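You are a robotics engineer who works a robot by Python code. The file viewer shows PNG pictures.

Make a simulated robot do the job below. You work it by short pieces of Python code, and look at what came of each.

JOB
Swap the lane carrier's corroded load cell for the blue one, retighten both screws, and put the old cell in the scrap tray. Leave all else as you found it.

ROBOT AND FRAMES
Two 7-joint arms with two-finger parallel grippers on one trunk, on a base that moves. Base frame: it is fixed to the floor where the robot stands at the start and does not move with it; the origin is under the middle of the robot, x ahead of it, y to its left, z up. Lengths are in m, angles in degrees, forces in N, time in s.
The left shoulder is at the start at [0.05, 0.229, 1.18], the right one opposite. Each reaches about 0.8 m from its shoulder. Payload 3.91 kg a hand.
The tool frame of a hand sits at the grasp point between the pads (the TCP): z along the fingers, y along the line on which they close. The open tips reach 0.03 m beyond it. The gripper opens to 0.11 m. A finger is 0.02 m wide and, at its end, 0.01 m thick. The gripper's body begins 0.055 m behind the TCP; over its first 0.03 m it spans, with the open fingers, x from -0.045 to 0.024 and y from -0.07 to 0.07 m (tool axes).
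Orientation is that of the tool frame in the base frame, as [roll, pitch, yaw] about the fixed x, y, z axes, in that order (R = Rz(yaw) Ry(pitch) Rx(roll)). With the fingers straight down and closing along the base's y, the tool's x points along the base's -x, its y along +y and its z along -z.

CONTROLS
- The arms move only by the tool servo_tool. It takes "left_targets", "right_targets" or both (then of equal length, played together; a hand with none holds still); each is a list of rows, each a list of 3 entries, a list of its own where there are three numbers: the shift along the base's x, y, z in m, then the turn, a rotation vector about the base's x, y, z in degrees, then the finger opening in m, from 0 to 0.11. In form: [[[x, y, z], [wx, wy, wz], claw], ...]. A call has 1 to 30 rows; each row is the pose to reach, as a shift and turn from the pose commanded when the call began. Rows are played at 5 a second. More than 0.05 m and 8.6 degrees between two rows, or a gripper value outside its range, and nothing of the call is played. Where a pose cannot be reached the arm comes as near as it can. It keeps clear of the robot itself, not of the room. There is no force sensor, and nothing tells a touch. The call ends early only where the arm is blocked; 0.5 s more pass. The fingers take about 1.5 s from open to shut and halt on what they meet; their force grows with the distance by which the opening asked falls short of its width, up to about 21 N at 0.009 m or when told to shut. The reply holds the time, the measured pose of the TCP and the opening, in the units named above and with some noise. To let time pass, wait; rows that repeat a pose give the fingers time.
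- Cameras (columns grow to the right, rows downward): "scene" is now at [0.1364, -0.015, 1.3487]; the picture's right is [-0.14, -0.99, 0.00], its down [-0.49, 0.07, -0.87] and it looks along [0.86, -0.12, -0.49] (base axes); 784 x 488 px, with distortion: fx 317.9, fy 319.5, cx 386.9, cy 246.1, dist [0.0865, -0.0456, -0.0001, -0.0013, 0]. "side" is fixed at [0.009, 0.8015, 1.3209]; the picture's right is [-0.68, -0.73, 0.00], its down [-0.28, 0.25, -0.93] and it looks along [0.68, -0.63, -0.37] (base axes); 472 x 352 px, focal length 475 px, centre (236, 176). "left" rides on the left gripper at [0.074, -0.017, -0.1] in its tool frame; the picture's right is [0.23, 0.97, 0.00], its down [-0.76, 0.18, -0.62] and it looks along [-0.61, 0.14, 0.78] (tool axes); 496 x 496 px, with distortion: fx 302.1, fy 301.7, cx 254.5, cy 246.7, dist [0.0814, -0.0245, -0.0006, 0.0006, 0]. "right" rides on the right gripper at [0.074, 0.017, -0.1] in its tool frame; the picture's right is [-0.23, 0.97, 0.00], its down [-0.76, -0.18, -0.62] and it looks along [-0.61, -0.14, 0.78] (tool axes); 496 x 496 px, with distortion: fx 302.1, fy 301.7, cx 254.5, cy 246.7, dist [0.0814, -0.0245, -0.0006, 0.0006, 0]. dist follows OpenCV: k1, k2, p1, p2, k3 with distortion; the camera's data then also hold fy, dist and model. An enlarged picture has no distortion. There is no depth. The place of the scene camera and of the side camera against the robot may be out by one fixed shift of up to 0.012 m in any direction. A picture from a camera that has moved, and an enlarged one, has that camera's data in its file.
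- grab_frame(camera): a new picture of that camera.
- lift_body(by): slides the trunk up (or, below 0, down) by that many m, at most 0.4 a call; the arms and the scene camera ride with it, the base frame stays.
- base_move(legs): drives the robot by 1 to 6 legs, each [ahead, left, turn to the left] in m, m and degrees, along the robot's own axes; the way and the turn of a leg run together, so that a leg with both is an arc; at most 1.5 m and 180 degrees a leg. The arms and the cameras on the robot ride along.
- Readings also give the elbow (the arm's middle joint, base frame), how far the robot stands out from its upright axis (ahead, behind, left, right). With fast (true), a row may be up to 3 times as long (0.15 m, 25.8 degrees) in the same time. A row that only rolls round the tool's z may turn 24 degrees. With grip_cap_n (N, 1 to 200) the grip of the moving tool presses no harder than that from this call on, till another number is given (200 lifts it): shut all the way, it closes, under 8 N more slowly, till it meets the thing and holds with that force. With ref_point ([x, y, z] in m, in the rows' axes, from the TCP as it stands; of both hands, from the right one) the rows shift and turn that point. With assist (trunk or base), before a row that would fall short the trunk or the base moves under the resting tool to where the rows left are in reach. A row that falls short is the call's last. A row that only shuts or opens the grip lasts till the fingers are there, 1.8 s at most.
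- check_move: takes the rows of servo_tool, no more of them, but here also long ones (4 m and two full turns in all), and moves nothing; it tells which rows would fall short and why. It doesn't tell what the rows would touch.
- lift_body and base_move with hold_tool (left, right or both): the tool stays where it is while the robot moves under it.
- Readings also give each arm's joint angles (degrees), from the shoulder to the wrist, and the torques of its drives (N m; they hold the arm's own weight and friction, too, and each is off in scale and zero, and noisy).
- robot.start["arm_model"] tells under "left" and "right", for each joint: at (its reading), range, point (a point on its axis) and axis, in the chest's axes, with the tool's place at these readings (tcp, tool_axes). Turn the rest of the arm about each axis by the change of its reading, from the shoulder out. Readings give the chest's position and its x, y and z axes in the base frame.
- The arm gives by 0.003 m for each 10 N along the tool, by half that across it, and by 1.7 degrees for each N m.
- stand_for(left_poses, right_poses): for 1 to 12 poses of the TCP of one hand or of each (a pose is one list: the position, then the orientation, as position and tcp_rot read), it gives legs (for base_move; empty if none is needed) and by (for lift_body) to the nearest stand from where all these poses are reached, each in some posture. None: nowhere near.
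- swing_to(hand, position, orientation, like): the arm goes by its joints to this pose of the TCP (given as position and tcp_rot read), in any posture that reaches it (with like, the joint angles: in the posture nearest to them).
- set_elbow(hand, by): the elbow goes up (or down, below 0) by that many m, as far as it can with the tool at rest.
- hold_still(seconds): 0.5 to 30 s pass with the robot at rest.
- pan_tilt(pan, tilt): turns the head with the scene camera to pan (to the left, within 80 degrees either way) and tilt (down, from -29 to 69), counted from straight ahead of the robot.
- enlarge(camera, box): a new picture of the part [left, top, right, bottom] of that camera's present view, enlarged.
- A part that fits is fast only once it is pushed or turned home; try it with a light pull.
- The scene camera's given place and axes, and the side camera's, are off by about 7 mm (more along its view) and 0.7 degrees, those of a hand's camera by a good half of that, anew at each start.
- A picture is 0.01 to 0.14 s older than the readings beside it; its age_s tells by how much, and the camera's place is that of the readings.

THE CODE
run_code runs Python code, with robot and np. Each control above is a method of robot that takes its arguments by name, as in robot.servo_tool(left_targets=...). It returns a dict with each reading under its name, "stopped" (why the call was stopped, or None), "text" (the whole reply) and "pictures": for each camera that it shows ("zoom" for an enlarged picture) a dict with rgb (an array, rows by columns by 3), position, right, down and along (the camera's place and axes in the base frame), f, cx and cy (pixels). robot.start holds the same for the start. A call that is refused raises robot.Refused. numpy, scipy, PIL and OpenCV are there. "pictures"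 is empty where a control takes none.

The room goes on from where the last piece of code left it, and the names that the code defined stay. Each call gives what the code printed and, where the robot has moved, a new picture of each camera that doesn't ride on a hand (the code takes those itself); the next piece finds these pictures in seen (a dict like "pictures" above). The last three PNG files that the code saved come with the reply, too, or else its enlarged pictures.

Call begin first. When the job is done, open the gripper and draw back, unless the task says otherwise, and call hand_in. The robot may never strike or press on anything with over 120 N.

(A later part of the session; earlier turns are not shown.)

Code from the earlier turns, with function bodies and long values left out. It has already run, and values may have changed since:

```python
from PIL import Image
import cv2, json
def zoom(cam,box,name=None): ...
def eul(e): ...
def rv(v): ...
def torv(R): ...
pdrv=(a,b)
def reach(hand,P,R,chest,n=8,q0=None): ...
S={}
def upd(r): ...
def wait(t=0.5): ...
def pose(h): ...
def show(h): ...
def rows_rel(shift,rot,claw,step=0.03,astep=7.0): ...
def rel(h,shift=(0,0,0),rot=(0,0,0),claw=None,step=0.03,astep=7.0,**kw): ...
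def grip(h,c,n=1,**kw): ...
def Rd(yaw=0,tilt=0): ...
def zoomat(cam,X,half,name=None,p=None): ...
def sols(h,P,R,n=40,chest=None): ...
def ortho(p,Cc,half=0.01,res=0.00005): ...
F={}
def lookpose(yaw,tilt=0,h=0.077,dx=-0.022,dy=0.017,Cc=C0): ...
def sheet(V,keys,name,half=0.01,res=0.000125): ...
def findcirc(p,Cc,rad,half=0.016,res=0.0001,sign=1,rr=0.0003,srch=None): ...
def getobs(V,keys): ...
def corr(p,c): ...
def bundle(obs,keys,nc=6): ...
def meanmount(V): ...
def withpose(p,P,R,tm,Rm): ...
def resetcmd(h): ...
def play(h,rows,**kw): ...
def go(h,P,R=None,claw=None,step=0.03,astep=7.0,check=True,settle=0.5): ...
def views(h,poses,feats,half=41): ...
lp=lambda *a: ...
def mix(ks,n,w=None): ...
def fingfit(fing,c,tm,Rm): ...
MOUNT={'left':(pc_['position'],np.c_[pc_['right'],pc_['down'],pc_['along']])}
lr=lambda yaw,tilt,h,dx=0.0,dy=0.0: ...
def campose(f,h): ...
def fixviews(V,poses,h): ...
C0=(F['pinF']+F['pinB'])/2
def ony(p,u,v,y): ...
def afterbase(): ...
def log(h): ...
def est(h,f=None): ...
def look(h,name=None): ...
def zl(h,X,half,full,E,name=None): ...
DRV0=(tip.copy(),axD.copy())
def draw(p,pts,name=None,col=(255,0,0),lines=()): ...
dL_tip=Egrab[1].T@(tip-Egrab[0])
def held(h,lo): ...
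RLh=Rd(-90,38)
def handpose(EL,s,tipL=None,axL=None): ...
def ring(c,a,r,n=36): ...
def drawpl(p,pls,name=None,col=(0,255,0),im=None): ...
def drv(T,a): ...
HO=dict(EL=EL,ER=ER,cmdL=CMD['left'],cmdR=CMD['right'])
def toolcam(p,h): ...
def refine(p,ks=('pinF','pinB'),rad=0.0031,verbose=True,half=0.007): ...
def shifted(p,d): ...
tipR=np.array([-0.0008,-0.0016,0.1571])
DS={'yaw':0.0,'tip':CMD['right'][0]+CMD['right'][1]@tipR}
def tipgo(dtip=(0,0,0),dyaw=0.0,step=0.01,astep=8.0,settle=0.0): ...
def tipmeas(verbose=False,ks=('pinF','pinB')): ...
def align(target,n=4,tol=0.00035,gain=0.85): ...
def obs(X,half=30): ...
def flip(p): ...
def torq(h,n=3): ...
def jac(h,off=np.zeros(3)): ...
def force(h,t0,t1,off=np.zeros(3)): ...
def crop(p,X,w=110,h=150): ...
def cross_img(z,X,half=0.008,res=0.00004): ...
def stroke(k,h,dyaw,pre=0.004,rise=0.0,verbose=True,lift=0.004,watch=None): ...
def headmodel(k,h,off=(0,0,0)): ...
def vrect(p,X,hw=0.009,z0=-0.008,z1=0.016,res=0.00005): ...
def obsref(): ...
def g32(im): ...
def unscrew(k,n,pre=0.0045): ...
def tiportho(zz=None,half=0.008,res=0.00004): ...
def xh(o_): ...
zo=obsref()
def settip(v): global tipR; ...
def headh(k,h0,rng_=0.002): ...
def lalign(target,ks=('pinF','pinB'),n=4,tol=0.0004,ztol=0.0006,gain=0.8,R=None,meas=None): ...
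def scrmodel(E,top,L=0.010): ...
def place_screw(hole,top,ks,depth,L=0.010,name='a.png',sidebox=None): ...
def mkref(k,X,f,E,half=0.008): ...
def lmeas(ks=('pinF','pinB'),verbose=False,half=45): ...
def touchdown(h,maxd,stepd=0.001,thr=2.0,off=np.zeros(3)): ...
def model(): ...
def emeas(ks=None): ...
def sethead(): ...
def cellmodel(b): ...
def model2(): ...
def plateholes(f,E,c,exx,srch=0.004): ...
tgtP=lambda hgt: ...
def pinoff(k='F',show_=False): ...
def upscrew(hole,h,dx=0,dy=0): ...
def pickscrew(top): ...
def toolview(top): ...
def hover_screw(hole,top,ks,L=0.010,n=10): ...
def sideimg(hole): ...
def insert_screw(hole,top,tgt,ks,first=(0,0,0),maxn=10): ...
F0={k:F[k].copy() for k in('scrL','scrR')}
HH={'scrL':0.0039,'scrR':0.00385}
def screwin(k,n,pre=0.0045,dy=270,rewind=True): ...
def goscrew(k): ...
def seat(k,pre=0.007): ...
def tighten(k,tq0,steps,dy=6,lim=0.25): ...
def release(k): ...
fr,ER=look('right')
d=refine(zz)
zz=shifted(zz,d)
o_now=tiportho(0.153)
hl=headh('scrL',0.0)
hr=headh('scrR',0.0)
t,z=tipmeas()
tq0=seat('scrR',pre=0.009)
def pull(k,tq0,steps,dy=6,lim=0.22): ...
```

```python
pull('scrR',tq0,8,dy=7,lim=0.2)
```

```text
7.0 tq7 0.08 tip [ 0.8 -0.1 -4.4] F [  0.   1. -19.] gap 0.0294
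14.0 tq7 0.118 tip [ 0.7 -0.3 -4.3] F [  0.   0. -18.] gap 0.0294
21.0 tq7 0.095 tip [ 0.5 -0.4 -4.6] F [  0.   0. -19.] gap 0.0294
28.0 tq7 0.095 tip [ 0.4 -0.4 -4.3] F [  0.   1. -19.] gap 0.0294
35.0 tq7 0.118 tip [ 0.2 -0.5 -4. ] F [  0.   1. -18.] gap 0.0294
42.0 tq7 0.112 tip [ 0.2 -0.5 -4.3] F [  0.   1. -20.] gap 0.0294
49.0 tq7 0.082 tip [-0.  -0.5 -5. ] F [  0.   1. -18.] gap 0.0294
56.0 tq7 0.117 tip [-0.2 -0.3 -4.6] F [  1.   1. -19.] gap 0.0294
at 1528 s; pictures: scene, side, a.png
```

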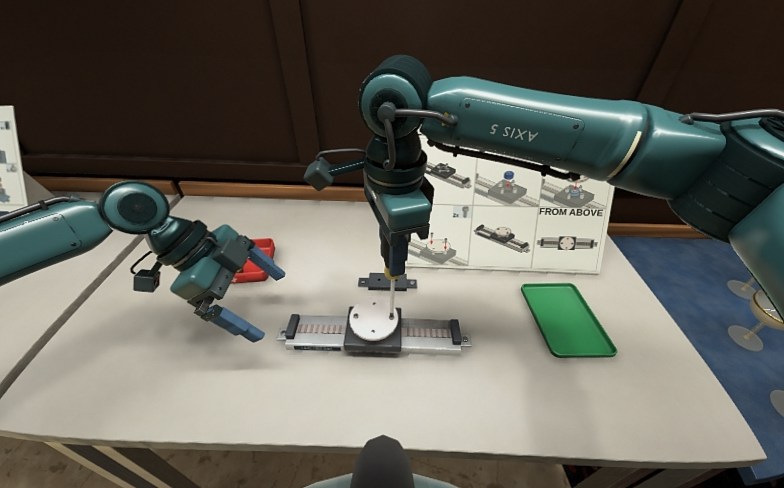

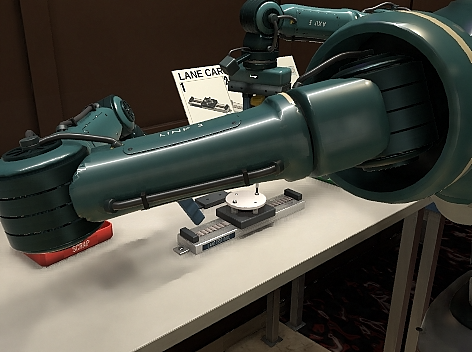

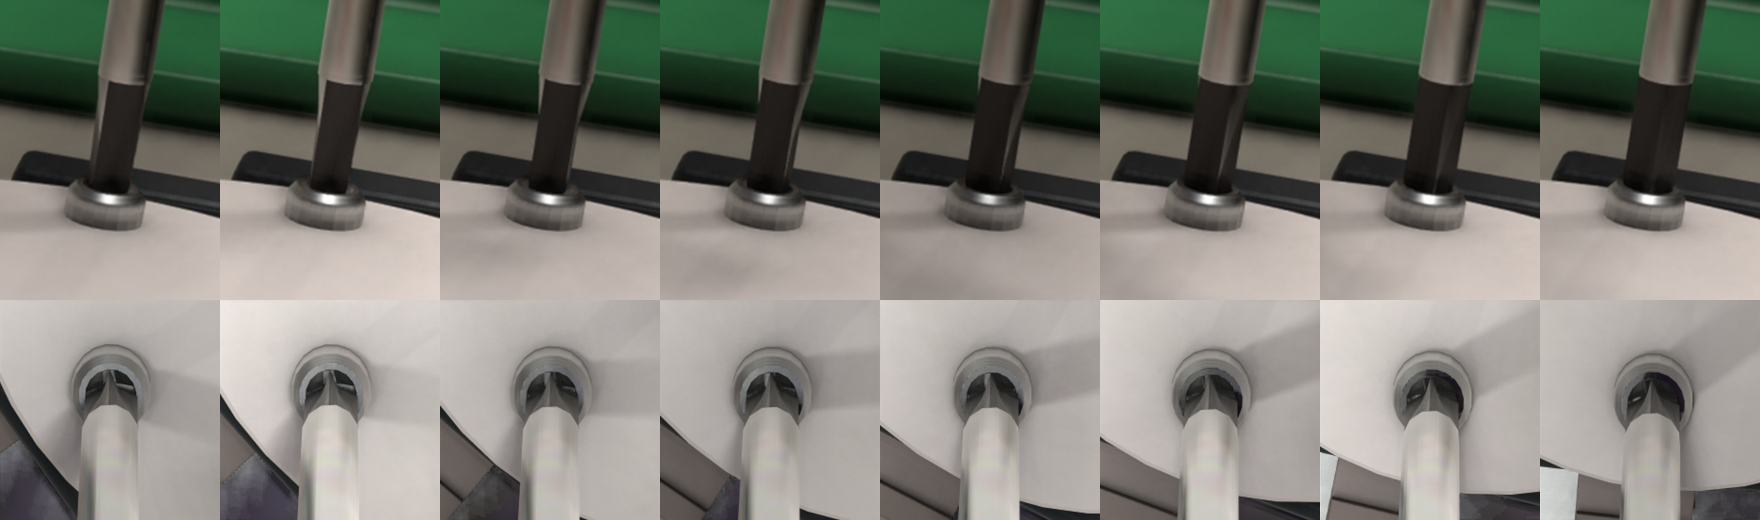

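```python
tipgo((0,0,0),1.5)
tipgo((0,0,0.018),0,step=0.003,settle=0.5)
tipgo((0,0,0.012),0,step=0.004,settle=0.5); yaw_end=DS['yaw']-1.5; print(yaw_end)
tipgo((0,0.03,0),14.5-DS['yaw'],settle=0.5)
fr,ER=look('right'); zz=zl('right',C0,45,fr,ER); d=refine(zz); zz=shifted(zz,d)
o_now=tiportho(0.153)
Image.fromarray(np.hstack([xh(o_now),cross_img(zz,F['scrL']),cross_img(zz,F['scrR'])])).save('a.png')
hl=headh('scrL',0.0); hr=headh('scrR',0.0); print(hl[0],hl[1],hl[3],hr[0],hr[1],hr[3])
zo2=obsref(); t=ER[0]+d+ER[1]@tipR; draw(zo2,[t],'b.png'); show('right')
```

```text
-72.0
   pinF [-0.2666  0.6326  0.    ] [-0.2578  0.6323 -0.0496] 0.04
   pinB [-3.3028  2.1049  0.    ] [-2.8566  2.0851 -1.1472] 0.007
0.0002000000000000001 0.90226907 0.9500000000000001 4.999999999999899e-05 0.9472352 0.8
right [0.6207, 0.1893, 1.0968] [-179.9, -0.1, -165.8] gap 0.0294 q [94.1, 10.3, -81.0, 87.0, -86.4, 100.0, -116.9] chest [0.1805, 0.1696, 1.2103]
at 1535 s; pictures: scene, side, a.png, b.png
```

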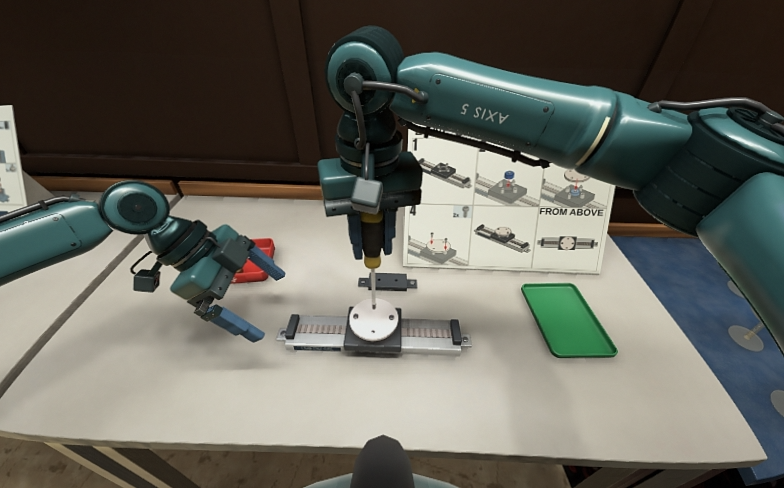

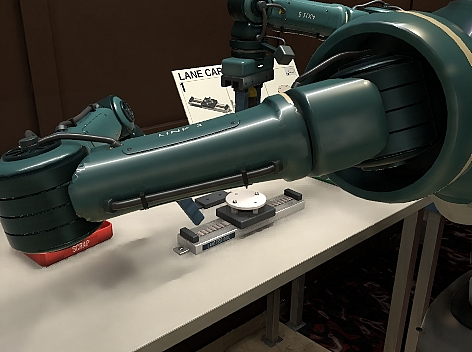

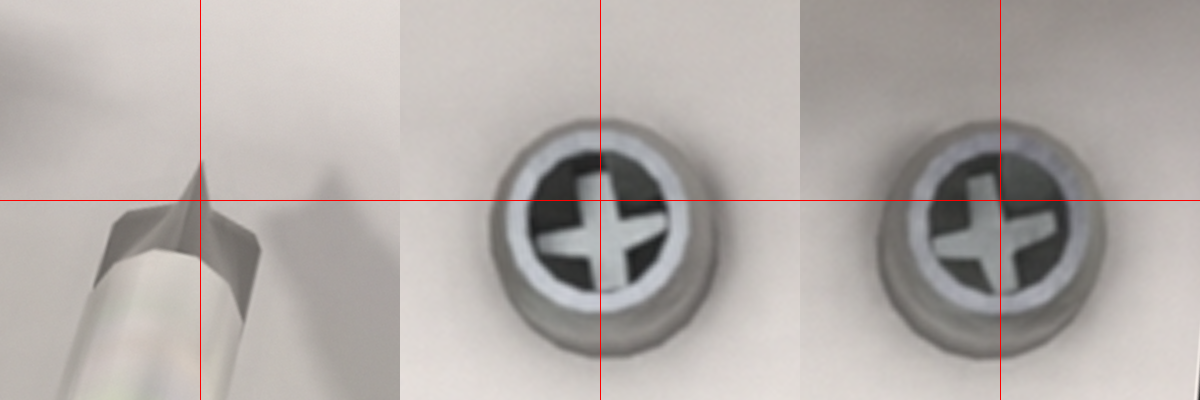

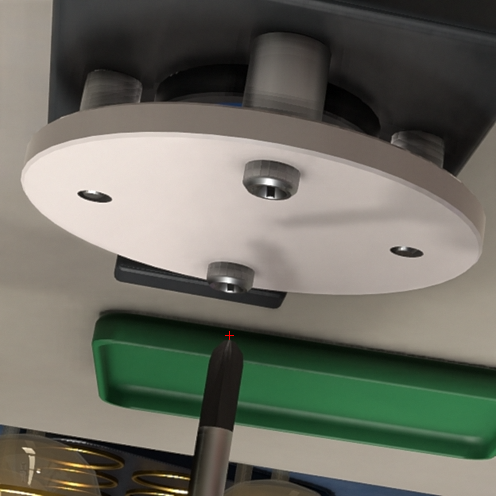

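```python
settip([-0.0015,-0.00055,0.1568])
for k in F0: F[k]=F0[k]+[-0.0004,0.00062,0]
t,z=tipmeas(ks=('pinF',)); tipgo(np.r_[(F['scrL']-t)[:2],0],20.5-DS['yaw'],step=0.01,settle=0.5)
def pinpics():
    fr,ER=look('right'); out=[]
    for k in('pinF','pinB'):
        z=zl('right',F[k],15,fr,ER); H,r_,s=findcirc(z,F[k],0.0031,half=0.006,res=0.00005,rr=0.0001,srch=0.002)
        P,r2,s2=findcirc(z,F[k]-[0,0,0.0006],0.0012,half=0.006,res=0.00005,rr=0.0001,srch=0.002,sign=-1)
        print('  ',k,'plate minus pin',((H-P)*1000).round(2)[:2],round(s,3),round(s2,3),'hole abs',((H-F[k])*1000).round(2)[:2]); out.append(ortho(z,H,0.005,0.00004))
    return np.hstack(out)
pp1=pinpics()
t,z=tipmeas(); tipgo(F['scrL']+[0,0,0.006]-t,0,step=0.004,settle=0.5)
tq0=seat('scrL',pre=0.008); tq0[6]=torq('right',8)[6]; print(tq0[6])
pull('scrL',tq0,8,dy=7,lim=0.2)
pp2=pinpics(); Image.fromarray(np.hstack([pp1,pp2])).save('b.png')
```

```text
pinF plate minus pin [ 0.55 -0.74] 0.04 0.038 hole abs [ 0.   -1.21]
   pinB plate minus pin [0.6  0.47] 0.039 0.028 hole abs [ 0.25 -0.04]
above [0.2 0.  3.6]
seat [ 0.7 -0.3 -4.5] [ -0.4   1.2 -16.5]
-0.021249999999999998
7.0 tq7 0.045 tip [ 0.5 -0.5 -4.1] F [ -0.   1. -16.] gap 0.0294
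14.0 tq7 0.028 tip [ 0.4 -0.5 -4.3] F [ -0.   1. -16.] gap 0.0294
21.0 tq7 0.071 tip [ 0.4 -0.6 -4.4] F [ -0.   1. -16.] gap 0.0294
28.0 tq7 0.108 tip [ 0.3 -0.6 -4.3] F [ -0.   1. -16.] gap 0.0294
35.0 tq7 0.143 tip [ 0.1 -0.3 -4.4] F [ -0.   1. -16.] gap 0.0294
42.0 tq7 0.133 tip [ 0.1 -0.4 -4.5] F [ -0.   1. -16.] gap 0.0294
49.0 tq7 0.126 tip [-0.  -0.3 -4.2] F [ -0.   1. -16.] gap 0.0294
56.0 tq7 0.1 tip [-0.3  0.  -4.3] F [ -0.   2. -17.] gap 0.0294
   pinF plate minus pin [ 0.69 -0.36] 0.036 0.037 hole abs [ 0.81 -0.44]
   pinB plate minus pin [-2.91  1.49] 0.002 0.001 hole abs [-1.36  1.41]
at 1578 s; pictures: scene, side, a.png, b.png
```

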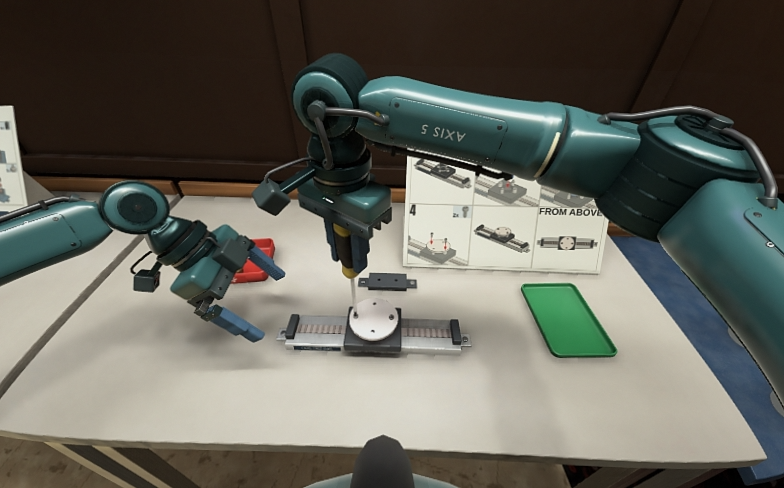

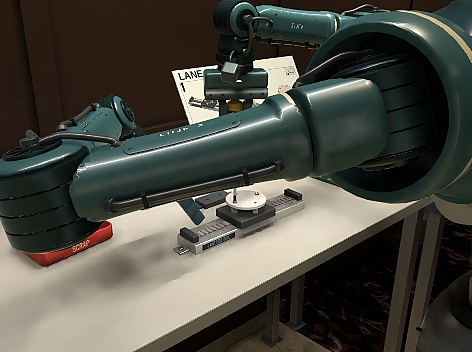

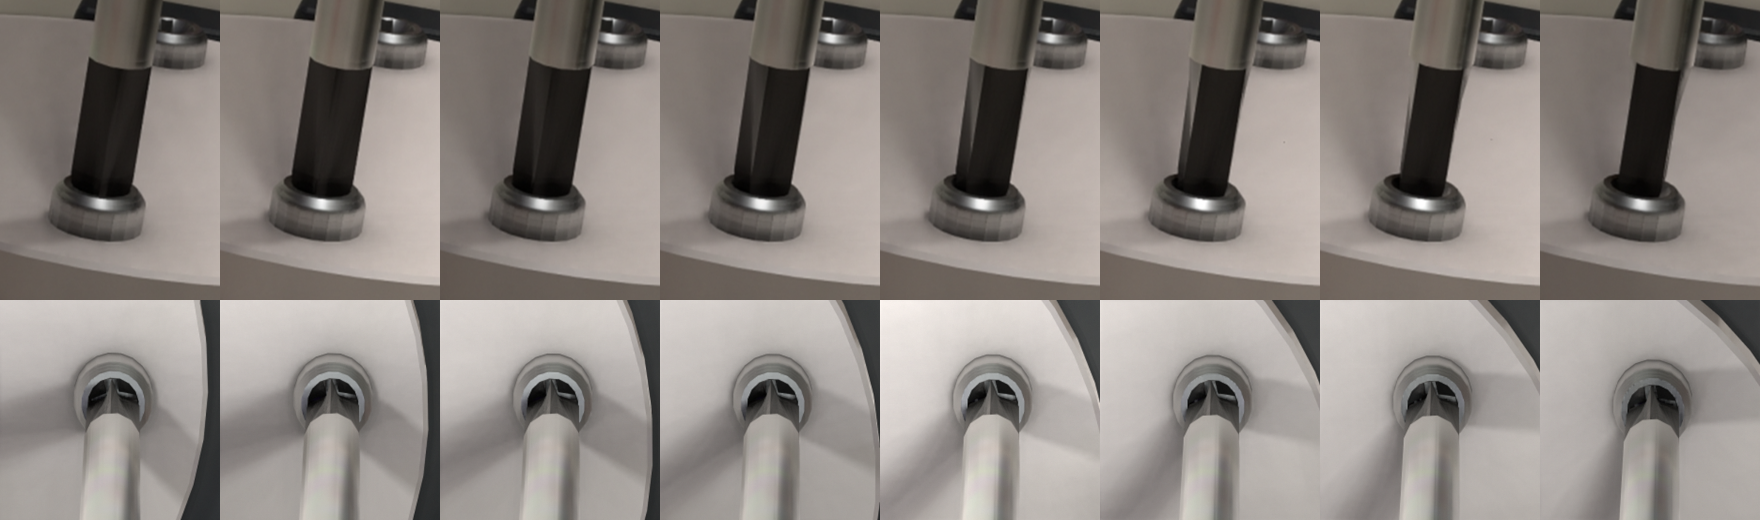

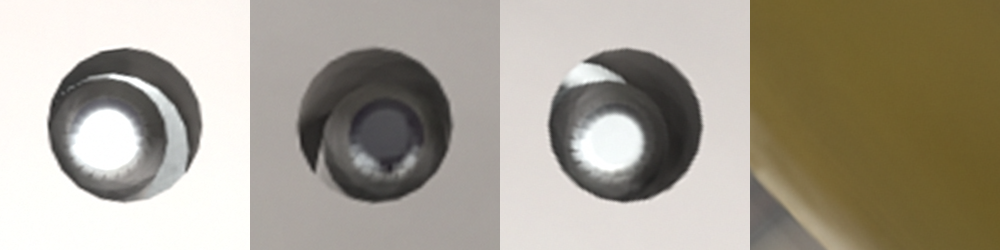

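```python
tipgo((0,0,0.0055),0,step=0.002,settle=0.5)
tq=torq('right',4); print('eased',force('right',tq0,tq,tipR).round(1),round(tq[6]-tq0[6],3))
ims=[]
for i in range(3):
    tipgo((0,0,0),-6); ser=[S['right_joint torques'][6]]
    for j in range(6): wait(0.5); ser.append(S['right_joint torques'][6])
    t,z=tipmeas(ks=('pinF',)); print(i,(np.array(ser)-tq0[6]).round(2),round(np.mean(ser)-tq0[6],3),force('right',tq0,np.array(S['right_joint torques']),tipR).round(0),((t-F['scrL'])*1000).round(1))
    ims.append(np.vstack([crop(obs(F['scrL'],25),F['scrL'],150,150),cv2.resize(np.array(zoom('right',[236,114,260,138])['rgb']),(300,300))]))
Image.fromarray(np.hstack(ims)).save('a.png'); print(DS['yaw'])
```

```text
eased [-0.5  0.7 -6.5] 0.026
0 [0.3  0.23 0.19 0.17 0.13 0.12 0.13] 0.183 [ 1.  0. -5.] [-0.3  0.1 -4.1]
1 [0.33 0.21 0.14 0.16 0.18 0.18 0.12] 0.19 [ 0.  1. -7.] [-0.3  0.1 -4. ]
2 [0.32 0.23 0.22 0.17 0.19 0.16 0.14] 0.206 [ 1.  0. -7.] [-0.2  0.2 -4.2]
-53.5
at 1593 s; pictures: scene, side, a.png
```

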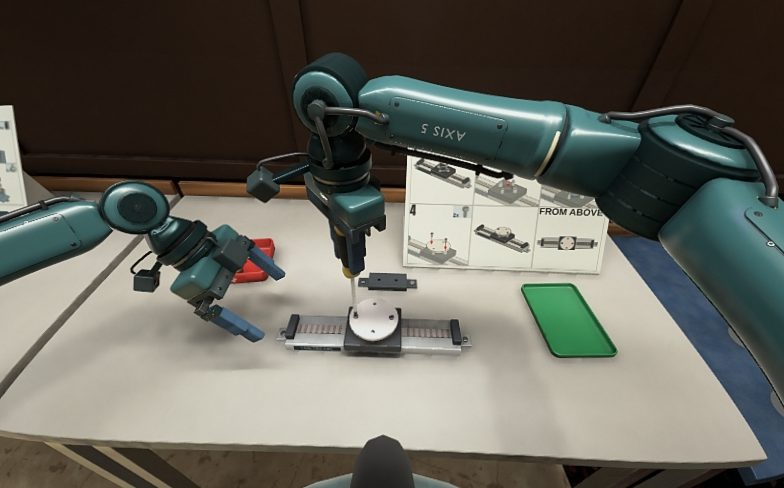

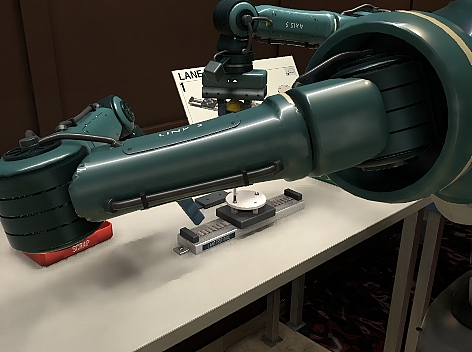

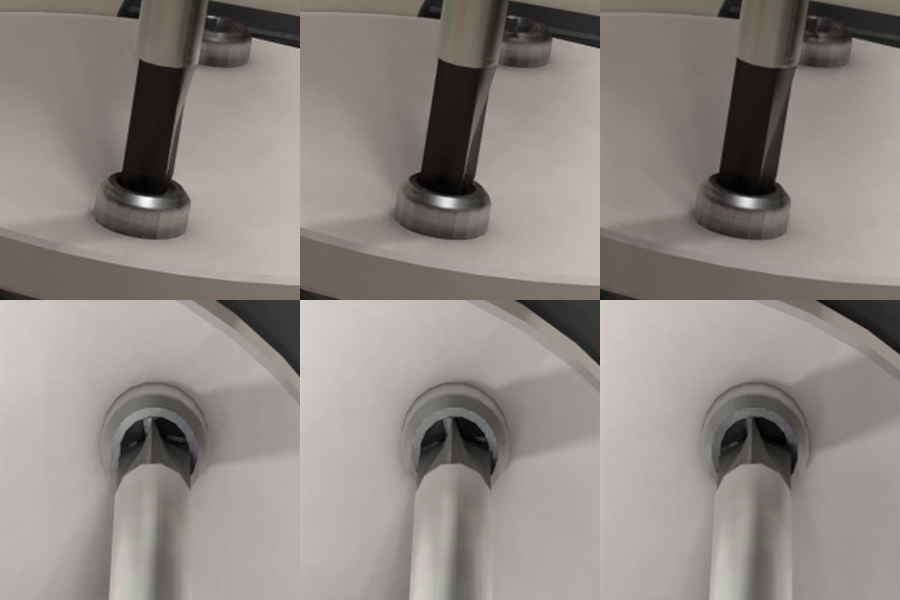

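```python
tipgo((0,0,0),1.0)
tipgo((0,0,0.014),0,step=0.002,settle=0.5)
tipgo((0,0,0.02),0,step=0.005,settle=0.5)
tipgo((0.0,0.0,0),14.5-DS['yaw'],settle=0.5)
pp3=pinpics()
fr,ER=look('right'); zz=zl('right',C0,45,fr,ER); d=refine(zz); zz=shifted(zz,d)
o_now=tiportho(0.153)
Image.fromarray(np.hstack([xh(o_now),cross_img(zz,F['scrL']),cross_img(zz,F['scrR'])])).save('a.png')
hl=headh('scrL',0.0); hr=headh('scrR',0.0); print(hl[0],hl[1],hl[3],hr[0],hr[1],hr[3])
zo3=obsref(); Image.fromarray(np.hstack([flip(zo),flip(zo3)])).save('b.png'); Image.fromarray(pp3).save('c.png')
```

```text
pinF plate minus pin [ 0.67 -0.46] 0.04 0.038 hole abs [ 1.02 -0.4 ]
   pinB plate minus pin [0.68 0.11] 0.039 0.029 hole abs [0.96 0.09]
   pinF [-0.9883  0.4313  0.    ] [-0.9534  0.4086 -0.2063] 0.04
   pinB [-0.8903 -0.0809  0.    ] [-0.7906 -0.1122 -0.2744] 0.04
0.0001500000000000004 0.74592584 0.5 4.999999999999899e-05 0.9501495 0.05
at 1600 s; pictures: scene, side, a.png, b.png, c.png
```

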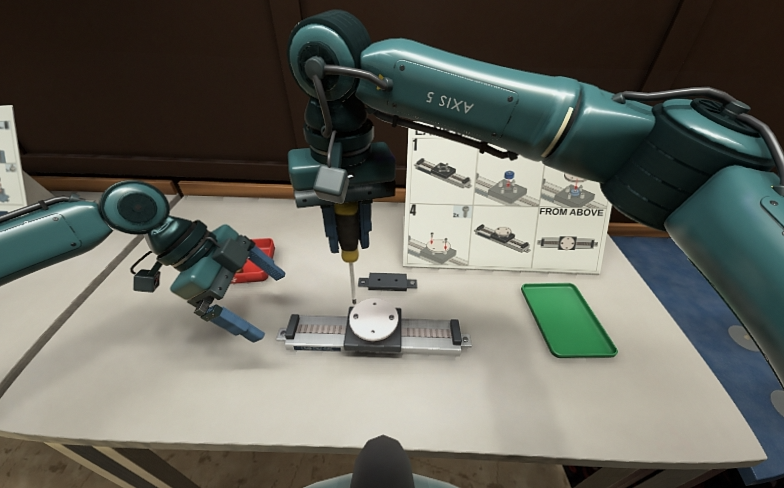

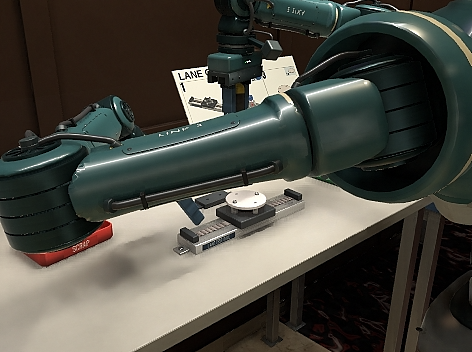

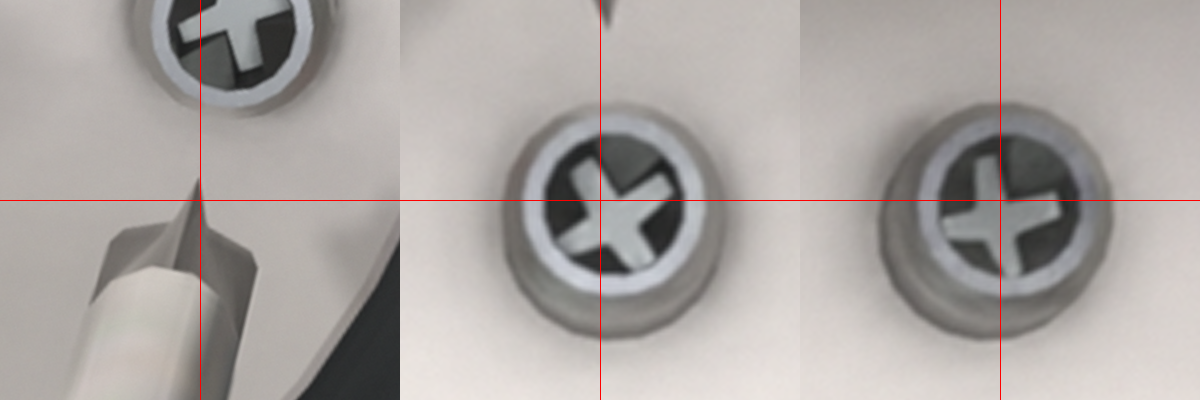

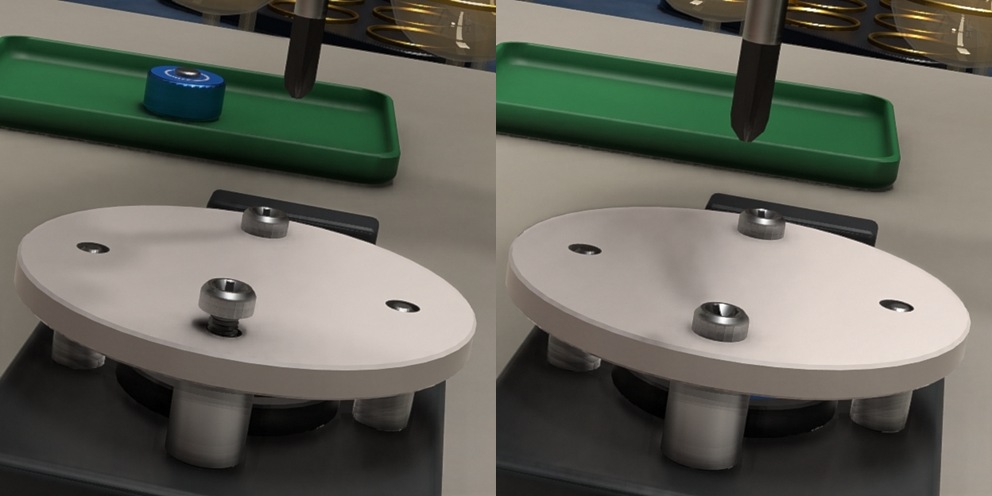

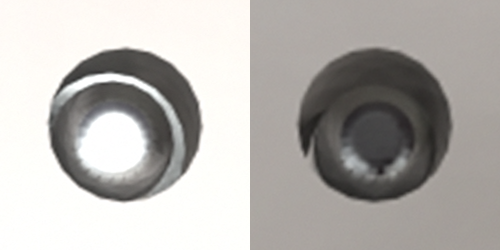

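```python
tipgo((0,0,0.03),-14.5,step=0.008,settle=0.5)
go('left',[0.58,0.46,1.10],RLh,claw=0.07)
ERh=HO['ER']; ELh=HO['EL']
go('right',[0.60,0.20,1.13],Rd(0),step=0.01)
go('right',ERh[0],ERh[1],step=0.01,astep=3,settle=0.8); held('right',0.027)
fr,ER=look('right'); print('right err',(ER[0]-ERh[0])*1000,torv(ER[1]@ERh[1].T))
relT=(ERh[1].T@(ELh[0]-ERh[0]),ERh[1].T@ELh[1])
PLt=ER[0]+ER[1]@relT[0]; RLt=ER[1]@relT[1]
go('left',PLt-RLt[:,2]*0.085,RLt,step=0.02,settle=0.8); show('left'); show('right')
fl,EL=look('left'); print('left err',(EL[0]-(PLt-RLt[:,2]*0.085))*1000,torv(EL[1]@RLt.T))
tipNow=np.array([-0.0020,-0.0007,0.1562]); T=ER[0]+ER[1]@tipNow; a=ER[1]@(np.array([-0.0003,0,-0.015])-tipNow); a/=np.linalg.norm(a)
drawpl(fl,drv(T,a),'a.png'); zoom('scene',[225,160,480,340],'b.png');
```

```text
right err [-2.4147 -0.0702  1.8201] [-0.3097  0.0685  0.0641]
left [0.5685, 0.2925, 1.1287] [179.8, 38.2, 90.2] gap 0.0701 q [78.9, 56.8, -62.9, 118.5, 111.3, -74.6, -28.5] chest [0.1788, 0.1708, 1.2082]
right [0.5656, 0.2318, 1.0459] [121.1, 0.0, -179.8] gap 0.0294 q [63.2, 32.9, -71.6, 113.9, -91.4, 44.8, -110.9] chest [0.1788, 0.1708, 1.2082]
left err [ 1.1148 -0.6752  0.4307] [ 0.2102 -0.015   0.1252]
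at 1614 s; pictures: scene, side, a.png, b.png
```

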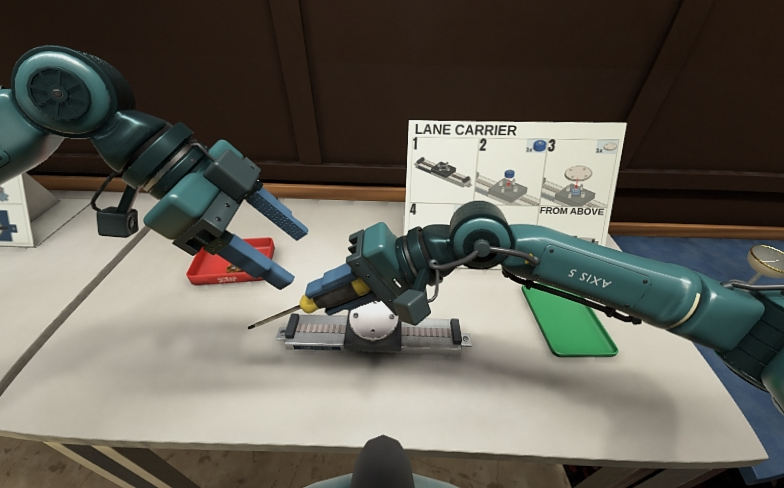

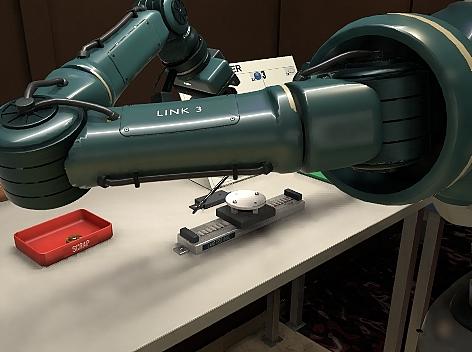

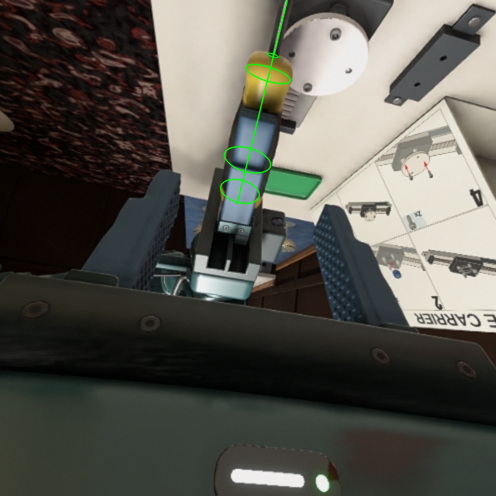

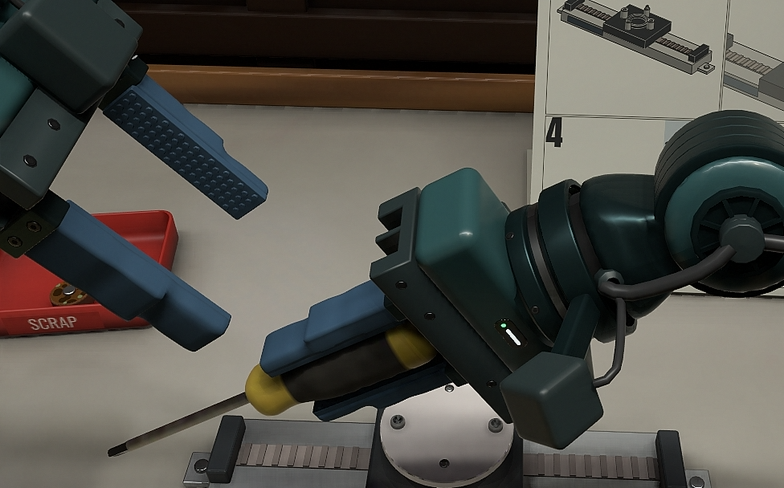

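```python
rel('left',PLt-RLt[:,2]*0.025-EL[0],torv(RLt@EL[1].T),step=0.012,claw=0.056); wait(0.6)
fr,ER=look('right'); fl,EL=look('left'); PLt=ER[0]+ER[1]@relT[0]; RLt=ER[1]@relT[1]
rel('left',PLt-EL[0],step=0.005); wait(0.6)
fr,ER=look('right'); fl,EL=look('left'); PLt=ER[0]+ER[1]@relT[0]; print('err',EL[1].T@(EL[0]-PLt)*1000,torv(EL[1]@(ER[1]@relT[1]).T))
T=ER[0]+ER[1]@tipNow; a=ER[1]@(np.array([-0.0003,0,-0.015])-tipNow); a/=np.linalg.norm(a)
z1=withpose(zoom('left',[130,40,400,310]),*EL,*MOUNT['left'])
Image.fromarray(np.hstack([drawpl(z1,drv(T,a)),zoom('right',[150,80,350,280])['rgb']])).save('a.png'); zoom('scene',[235,170,480,340],'b.png');
```

```text
err [ 0.1362 -0.1302  0.5102] [-0.6807 -0.0163  0.1356]
at 1618 s; pictures: scene, side, a.png, b.png
```

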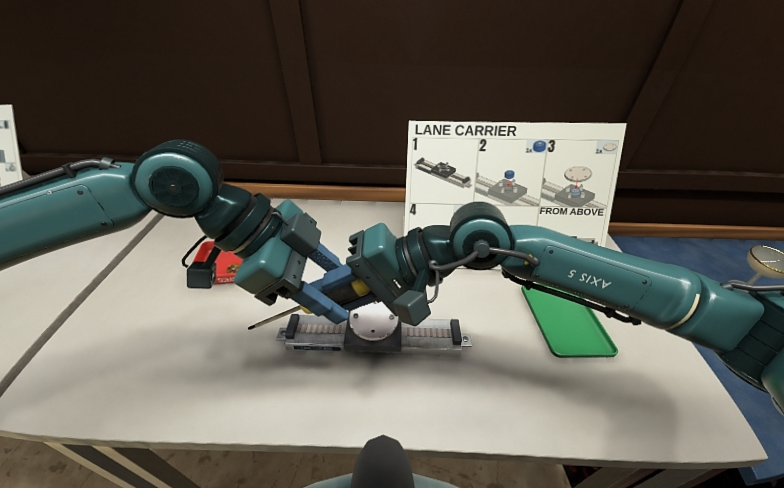

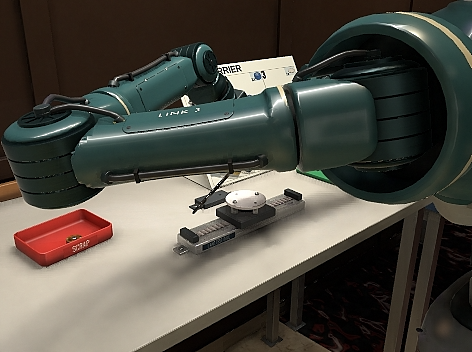

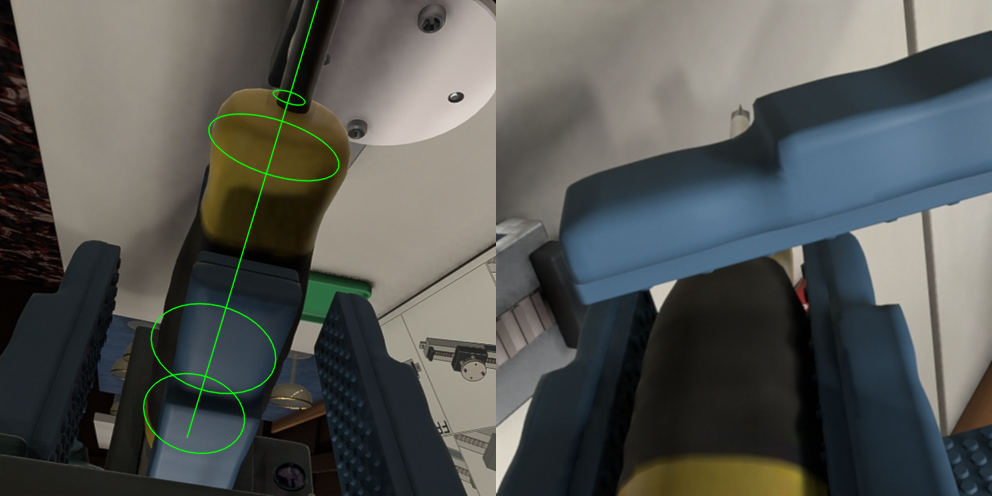

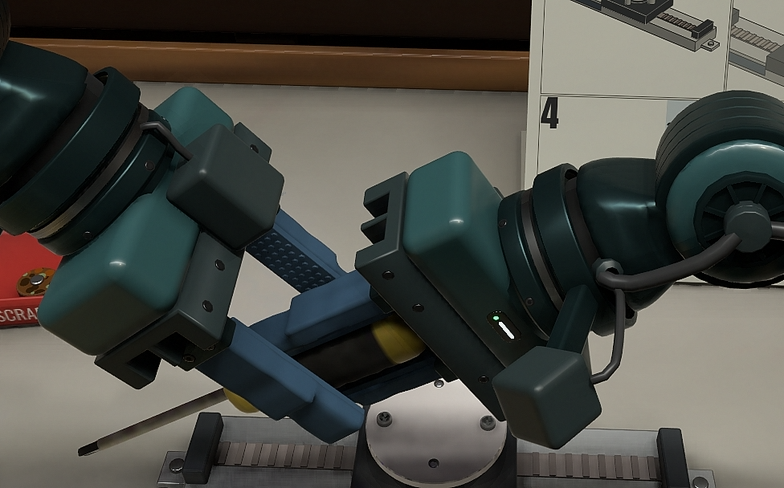

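```python
rel('left',EL[1]@np.array([-0.0015,0.0011,0.0])); wait(0.5)
grip('left',0.04); grip('left',0.0,grip_cap_n=200); wait(1.0); show('left')
if not 0.031<S['left_finger_gap']<0.0345: raise RuntimeError('odd gap')
ims=[zoom('left',[170,60,350,240])['rgb']]
grip('right',0.037); wait(2.0); show('left'); held('left',0.031); ims.append(zoom('left',[170,60,350,240])['rgb'])
grip('right',0.048); wait(1.0); held('left',0.031); ims.append(zoom('left',[170,60,350,240])['rgb'])
Image.fromarray(np.hstack(ims)).save('a.png')
```

```text
left [0.568, 0.2383, 1.0591] [-179.9, 38.8, 90.3] gap 0.0329 q [76.4, 50.3, -74.3, 119.7, 100.3, -62.9, -24.6] chest [0.1789, 0.1691, 1.208]
left [0.5682, 0.2382, 1.0589] [180.0, 38.8, 90.3] gap 0.0329 q [76.3, 50.3, -74.3, 119.6, 100.2, -62.8, -24.7] chest [0.1789, 0.1691, 1.208]
at 1625 s; pictures: scene, side, a.png
```

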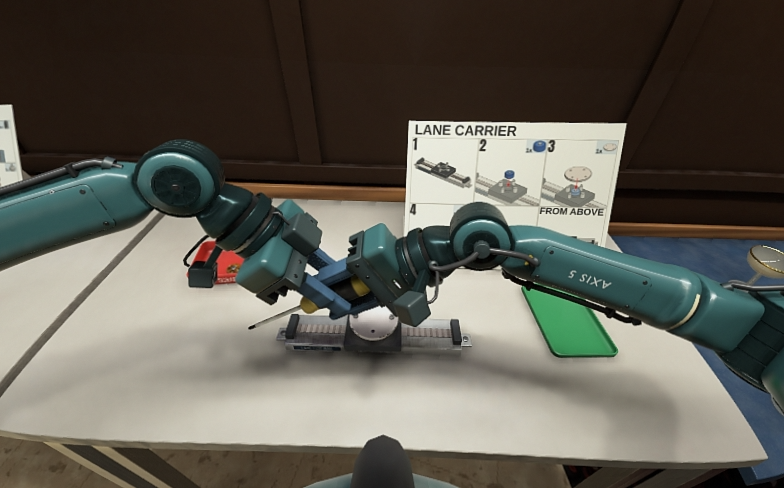

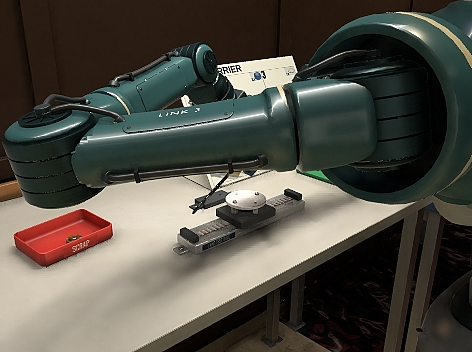

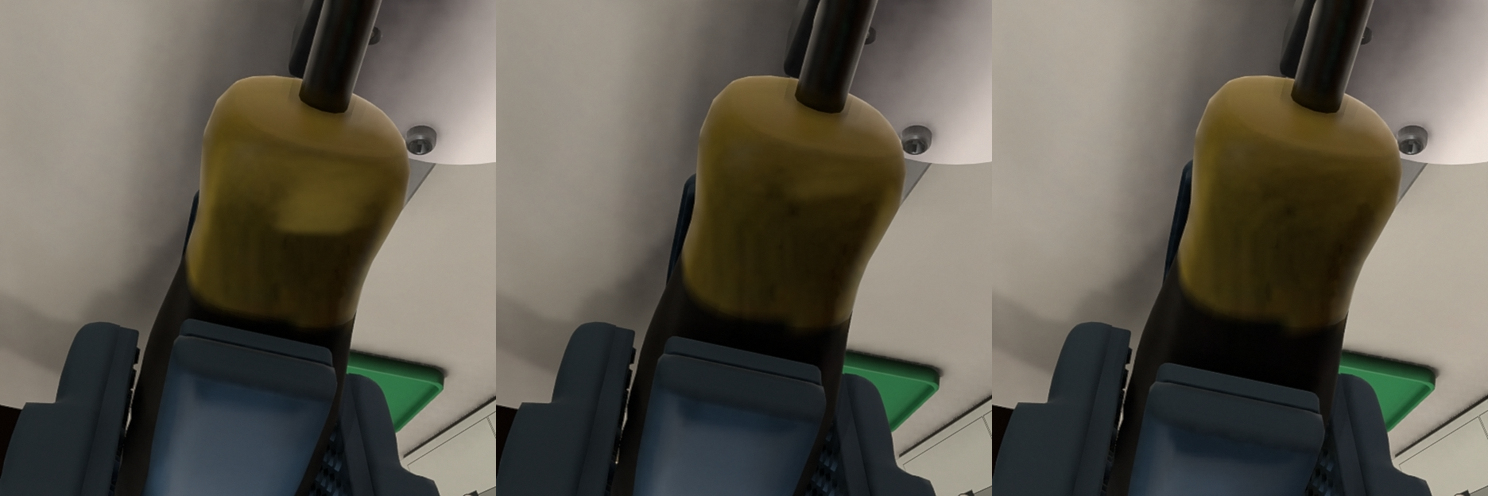

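```python
rel('right',-ER[1][:,2]*0.10,step=0.006); wait(0.5); held('left',0.031)
go('right',[0.53,0.0,1.13],ER[1],step=0.025)
go('right',[0.45,-0.12,1.10],Rd(0),claw=0.11)
go('left',[0.62,0.33,1.05],Rd(-50,15),step=0.01,astep=3); held('left',0.031)
go('left',[0.66,0.42,1.02],Rd(0,10),step=0.01,astep=3); held('left',0.031)
r=upd(robot.base_move(legs=[[0.095,0.02,0],[0,0,-12]])); print(r['text']); afterbase(); sethead(); held('left',0.031)
zoom('left',[170,60,350,240],'a.png');
```

```text
time: 1645.3
left_position: [0.7985, 0.3305, 1.0198]
left_tcp_rot: [179.9, 10.2, 168.0]
left_finger_gap: 0.0328
left_joint angles: [82.5, 54.4, -81.2, 106.1, 78.6, -87.4, 51.1]
left_joint torques: [11.39, 0.82, 7.22, 0.45, -0.25, 0.08, 0.02]
left_elbow: [0.612, 0.5954, 1.1904]
right_position: [0.4762, -0.15, 1.1009]
right_tcp_rot: [180.0, -0.1, 167.8]
right_finger_gap: 0.11
right_joint angles: [68.6, 80.3, -46.0, 141.2, -74.0, 106.9, -117.9]
right_joint torques: [6.86, 3.55, 4.77, -1.01, 0.04, -0.04, -0.03]
right_elbow: [0.2776, -0.3514, 1.1978]
trunk travel left (down, up): [-0.43, 0.073]
robot x, y, heading: [0.2737, 0.1862, -11.9]
stands out: [0.516, 0.295, 0.535, 0.598]
chest position: [0.2754, 0.1891, 1.2097]
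chest axes: [[0.9781, -0.2079, 0.0001], [0.2079, 0.9781, 0.0001], [-0.0002, -0.0001, 1.0]]
head pan, tilt: [-0.1, 42.0]
at 1646 s; pictures: scene, side, a.png
```

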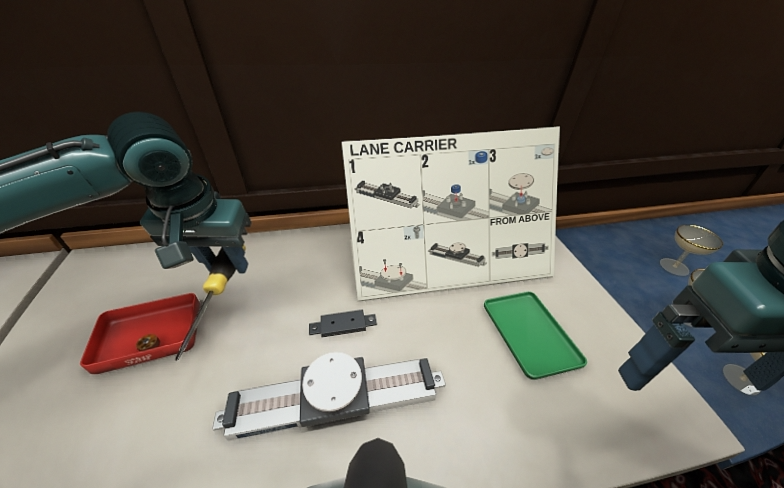

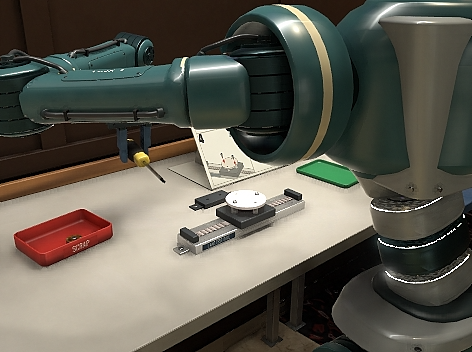

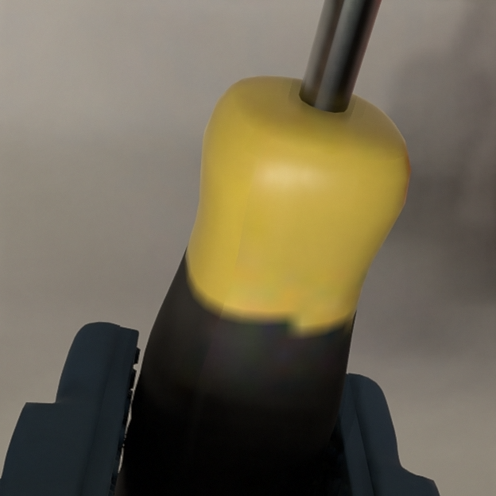

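```python
Rg=Rd(-10.9,10); Pd=DRV0[0]-Rg@dL_tip; print(Pd)
go('left',[0.93,0.35,0.95],Rg,step=0.01); held('left',0.031)
go('left',[Pd[0],Pd[1],0.92],Rg,step=0.008); held('left',0.031)
E,f=emeas(); rel('left',np.r_[Pd[:2],0.8975]-E[0],step=0.005); wait(0.5); show('left')
touchdown('left',0.010,thr=1.5)
zoom('side',[65,150,145,230],'a.png'); zoom('left',[170,60,350,240],'b.png');
```

```text
[0.9817 0.3402 0.8903]
left [0.9807, 0.3415, 0.8977] [-180.0, 10.0, 168.9] gap 0.0328 q [74.6, 23.6, -79.6, 35.6, 76.2, -71.1, 13.1] chest [0.2757, 0.1892, 1.2097]
   1.0 [0.9812 0.3411 0.8972] [ 0.  -0.  -0.1]
   2.0 [0.9811 0.3411 0.8964] [ 0.3 -0.2 -0.3]
   3.0 [0.9816 0.3411 0.8959] [ 0.3 -0.2 -0.4]
   4.0 [0.9813 0.3415 0.8947] [-0.1  0.1  0. ]
   5.0 [0.9818 0.3409 0.8933] [-0.   0.2  0.2]
   6.0 [0.9819 0.3405 0.8929] [0.1 0.2 0.1]
   7.0 [0.9818 0.3414 0.8913] [ 0.1 -0.  -0.2]
   8.0 [0.9822 0.3404 0.8909] [-0.3 -0.3 -0.7]
   9.0 [0.9816 0.3409 0.8912] [-3.   0.  -2.9]
at 1670 s; pictures: scene, side, a.png, b.png
```

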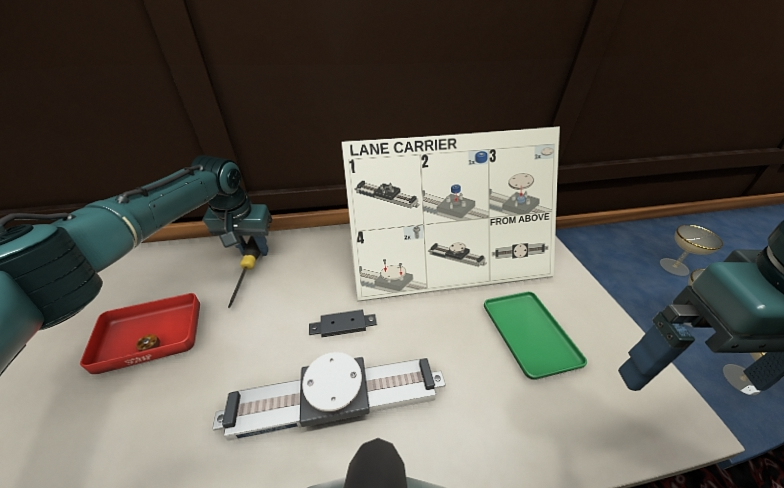

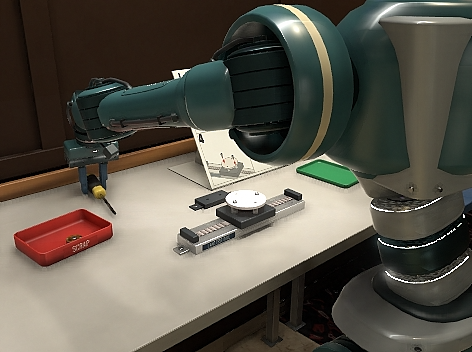

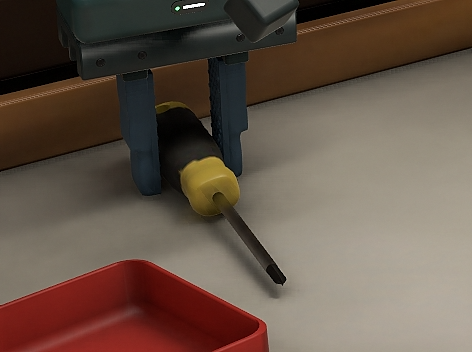

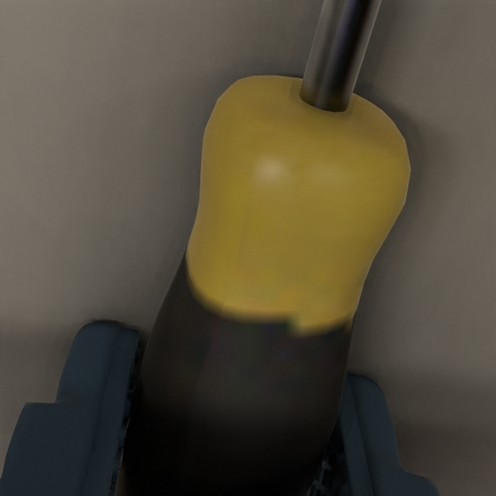

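```python
rel('left',(0,0,0.0012)); grip('left',0.038); wait(1.5); grip('left',0.06); wait(1.5)
rel('left',-Rg[:,2]*0.045,step=0.006); wait(0.5)
go('left',[0.88,0.34,0.99],Rd(-11,8),claw=0.11); wait(1.0)
f,E=look('left'); z=zl('left',[0.91,0.355,0.87],150,f,E); drawpl(z,drv(*DRV0),'a.png')
Image.fromarray(np.hstack([pdrv[1]['rgb'],zoom('side',[70,165,130,225])['rgb']])).save('b.png')
```

```text
at 1681 s; pictures: scene, side, a.png, b.png
```

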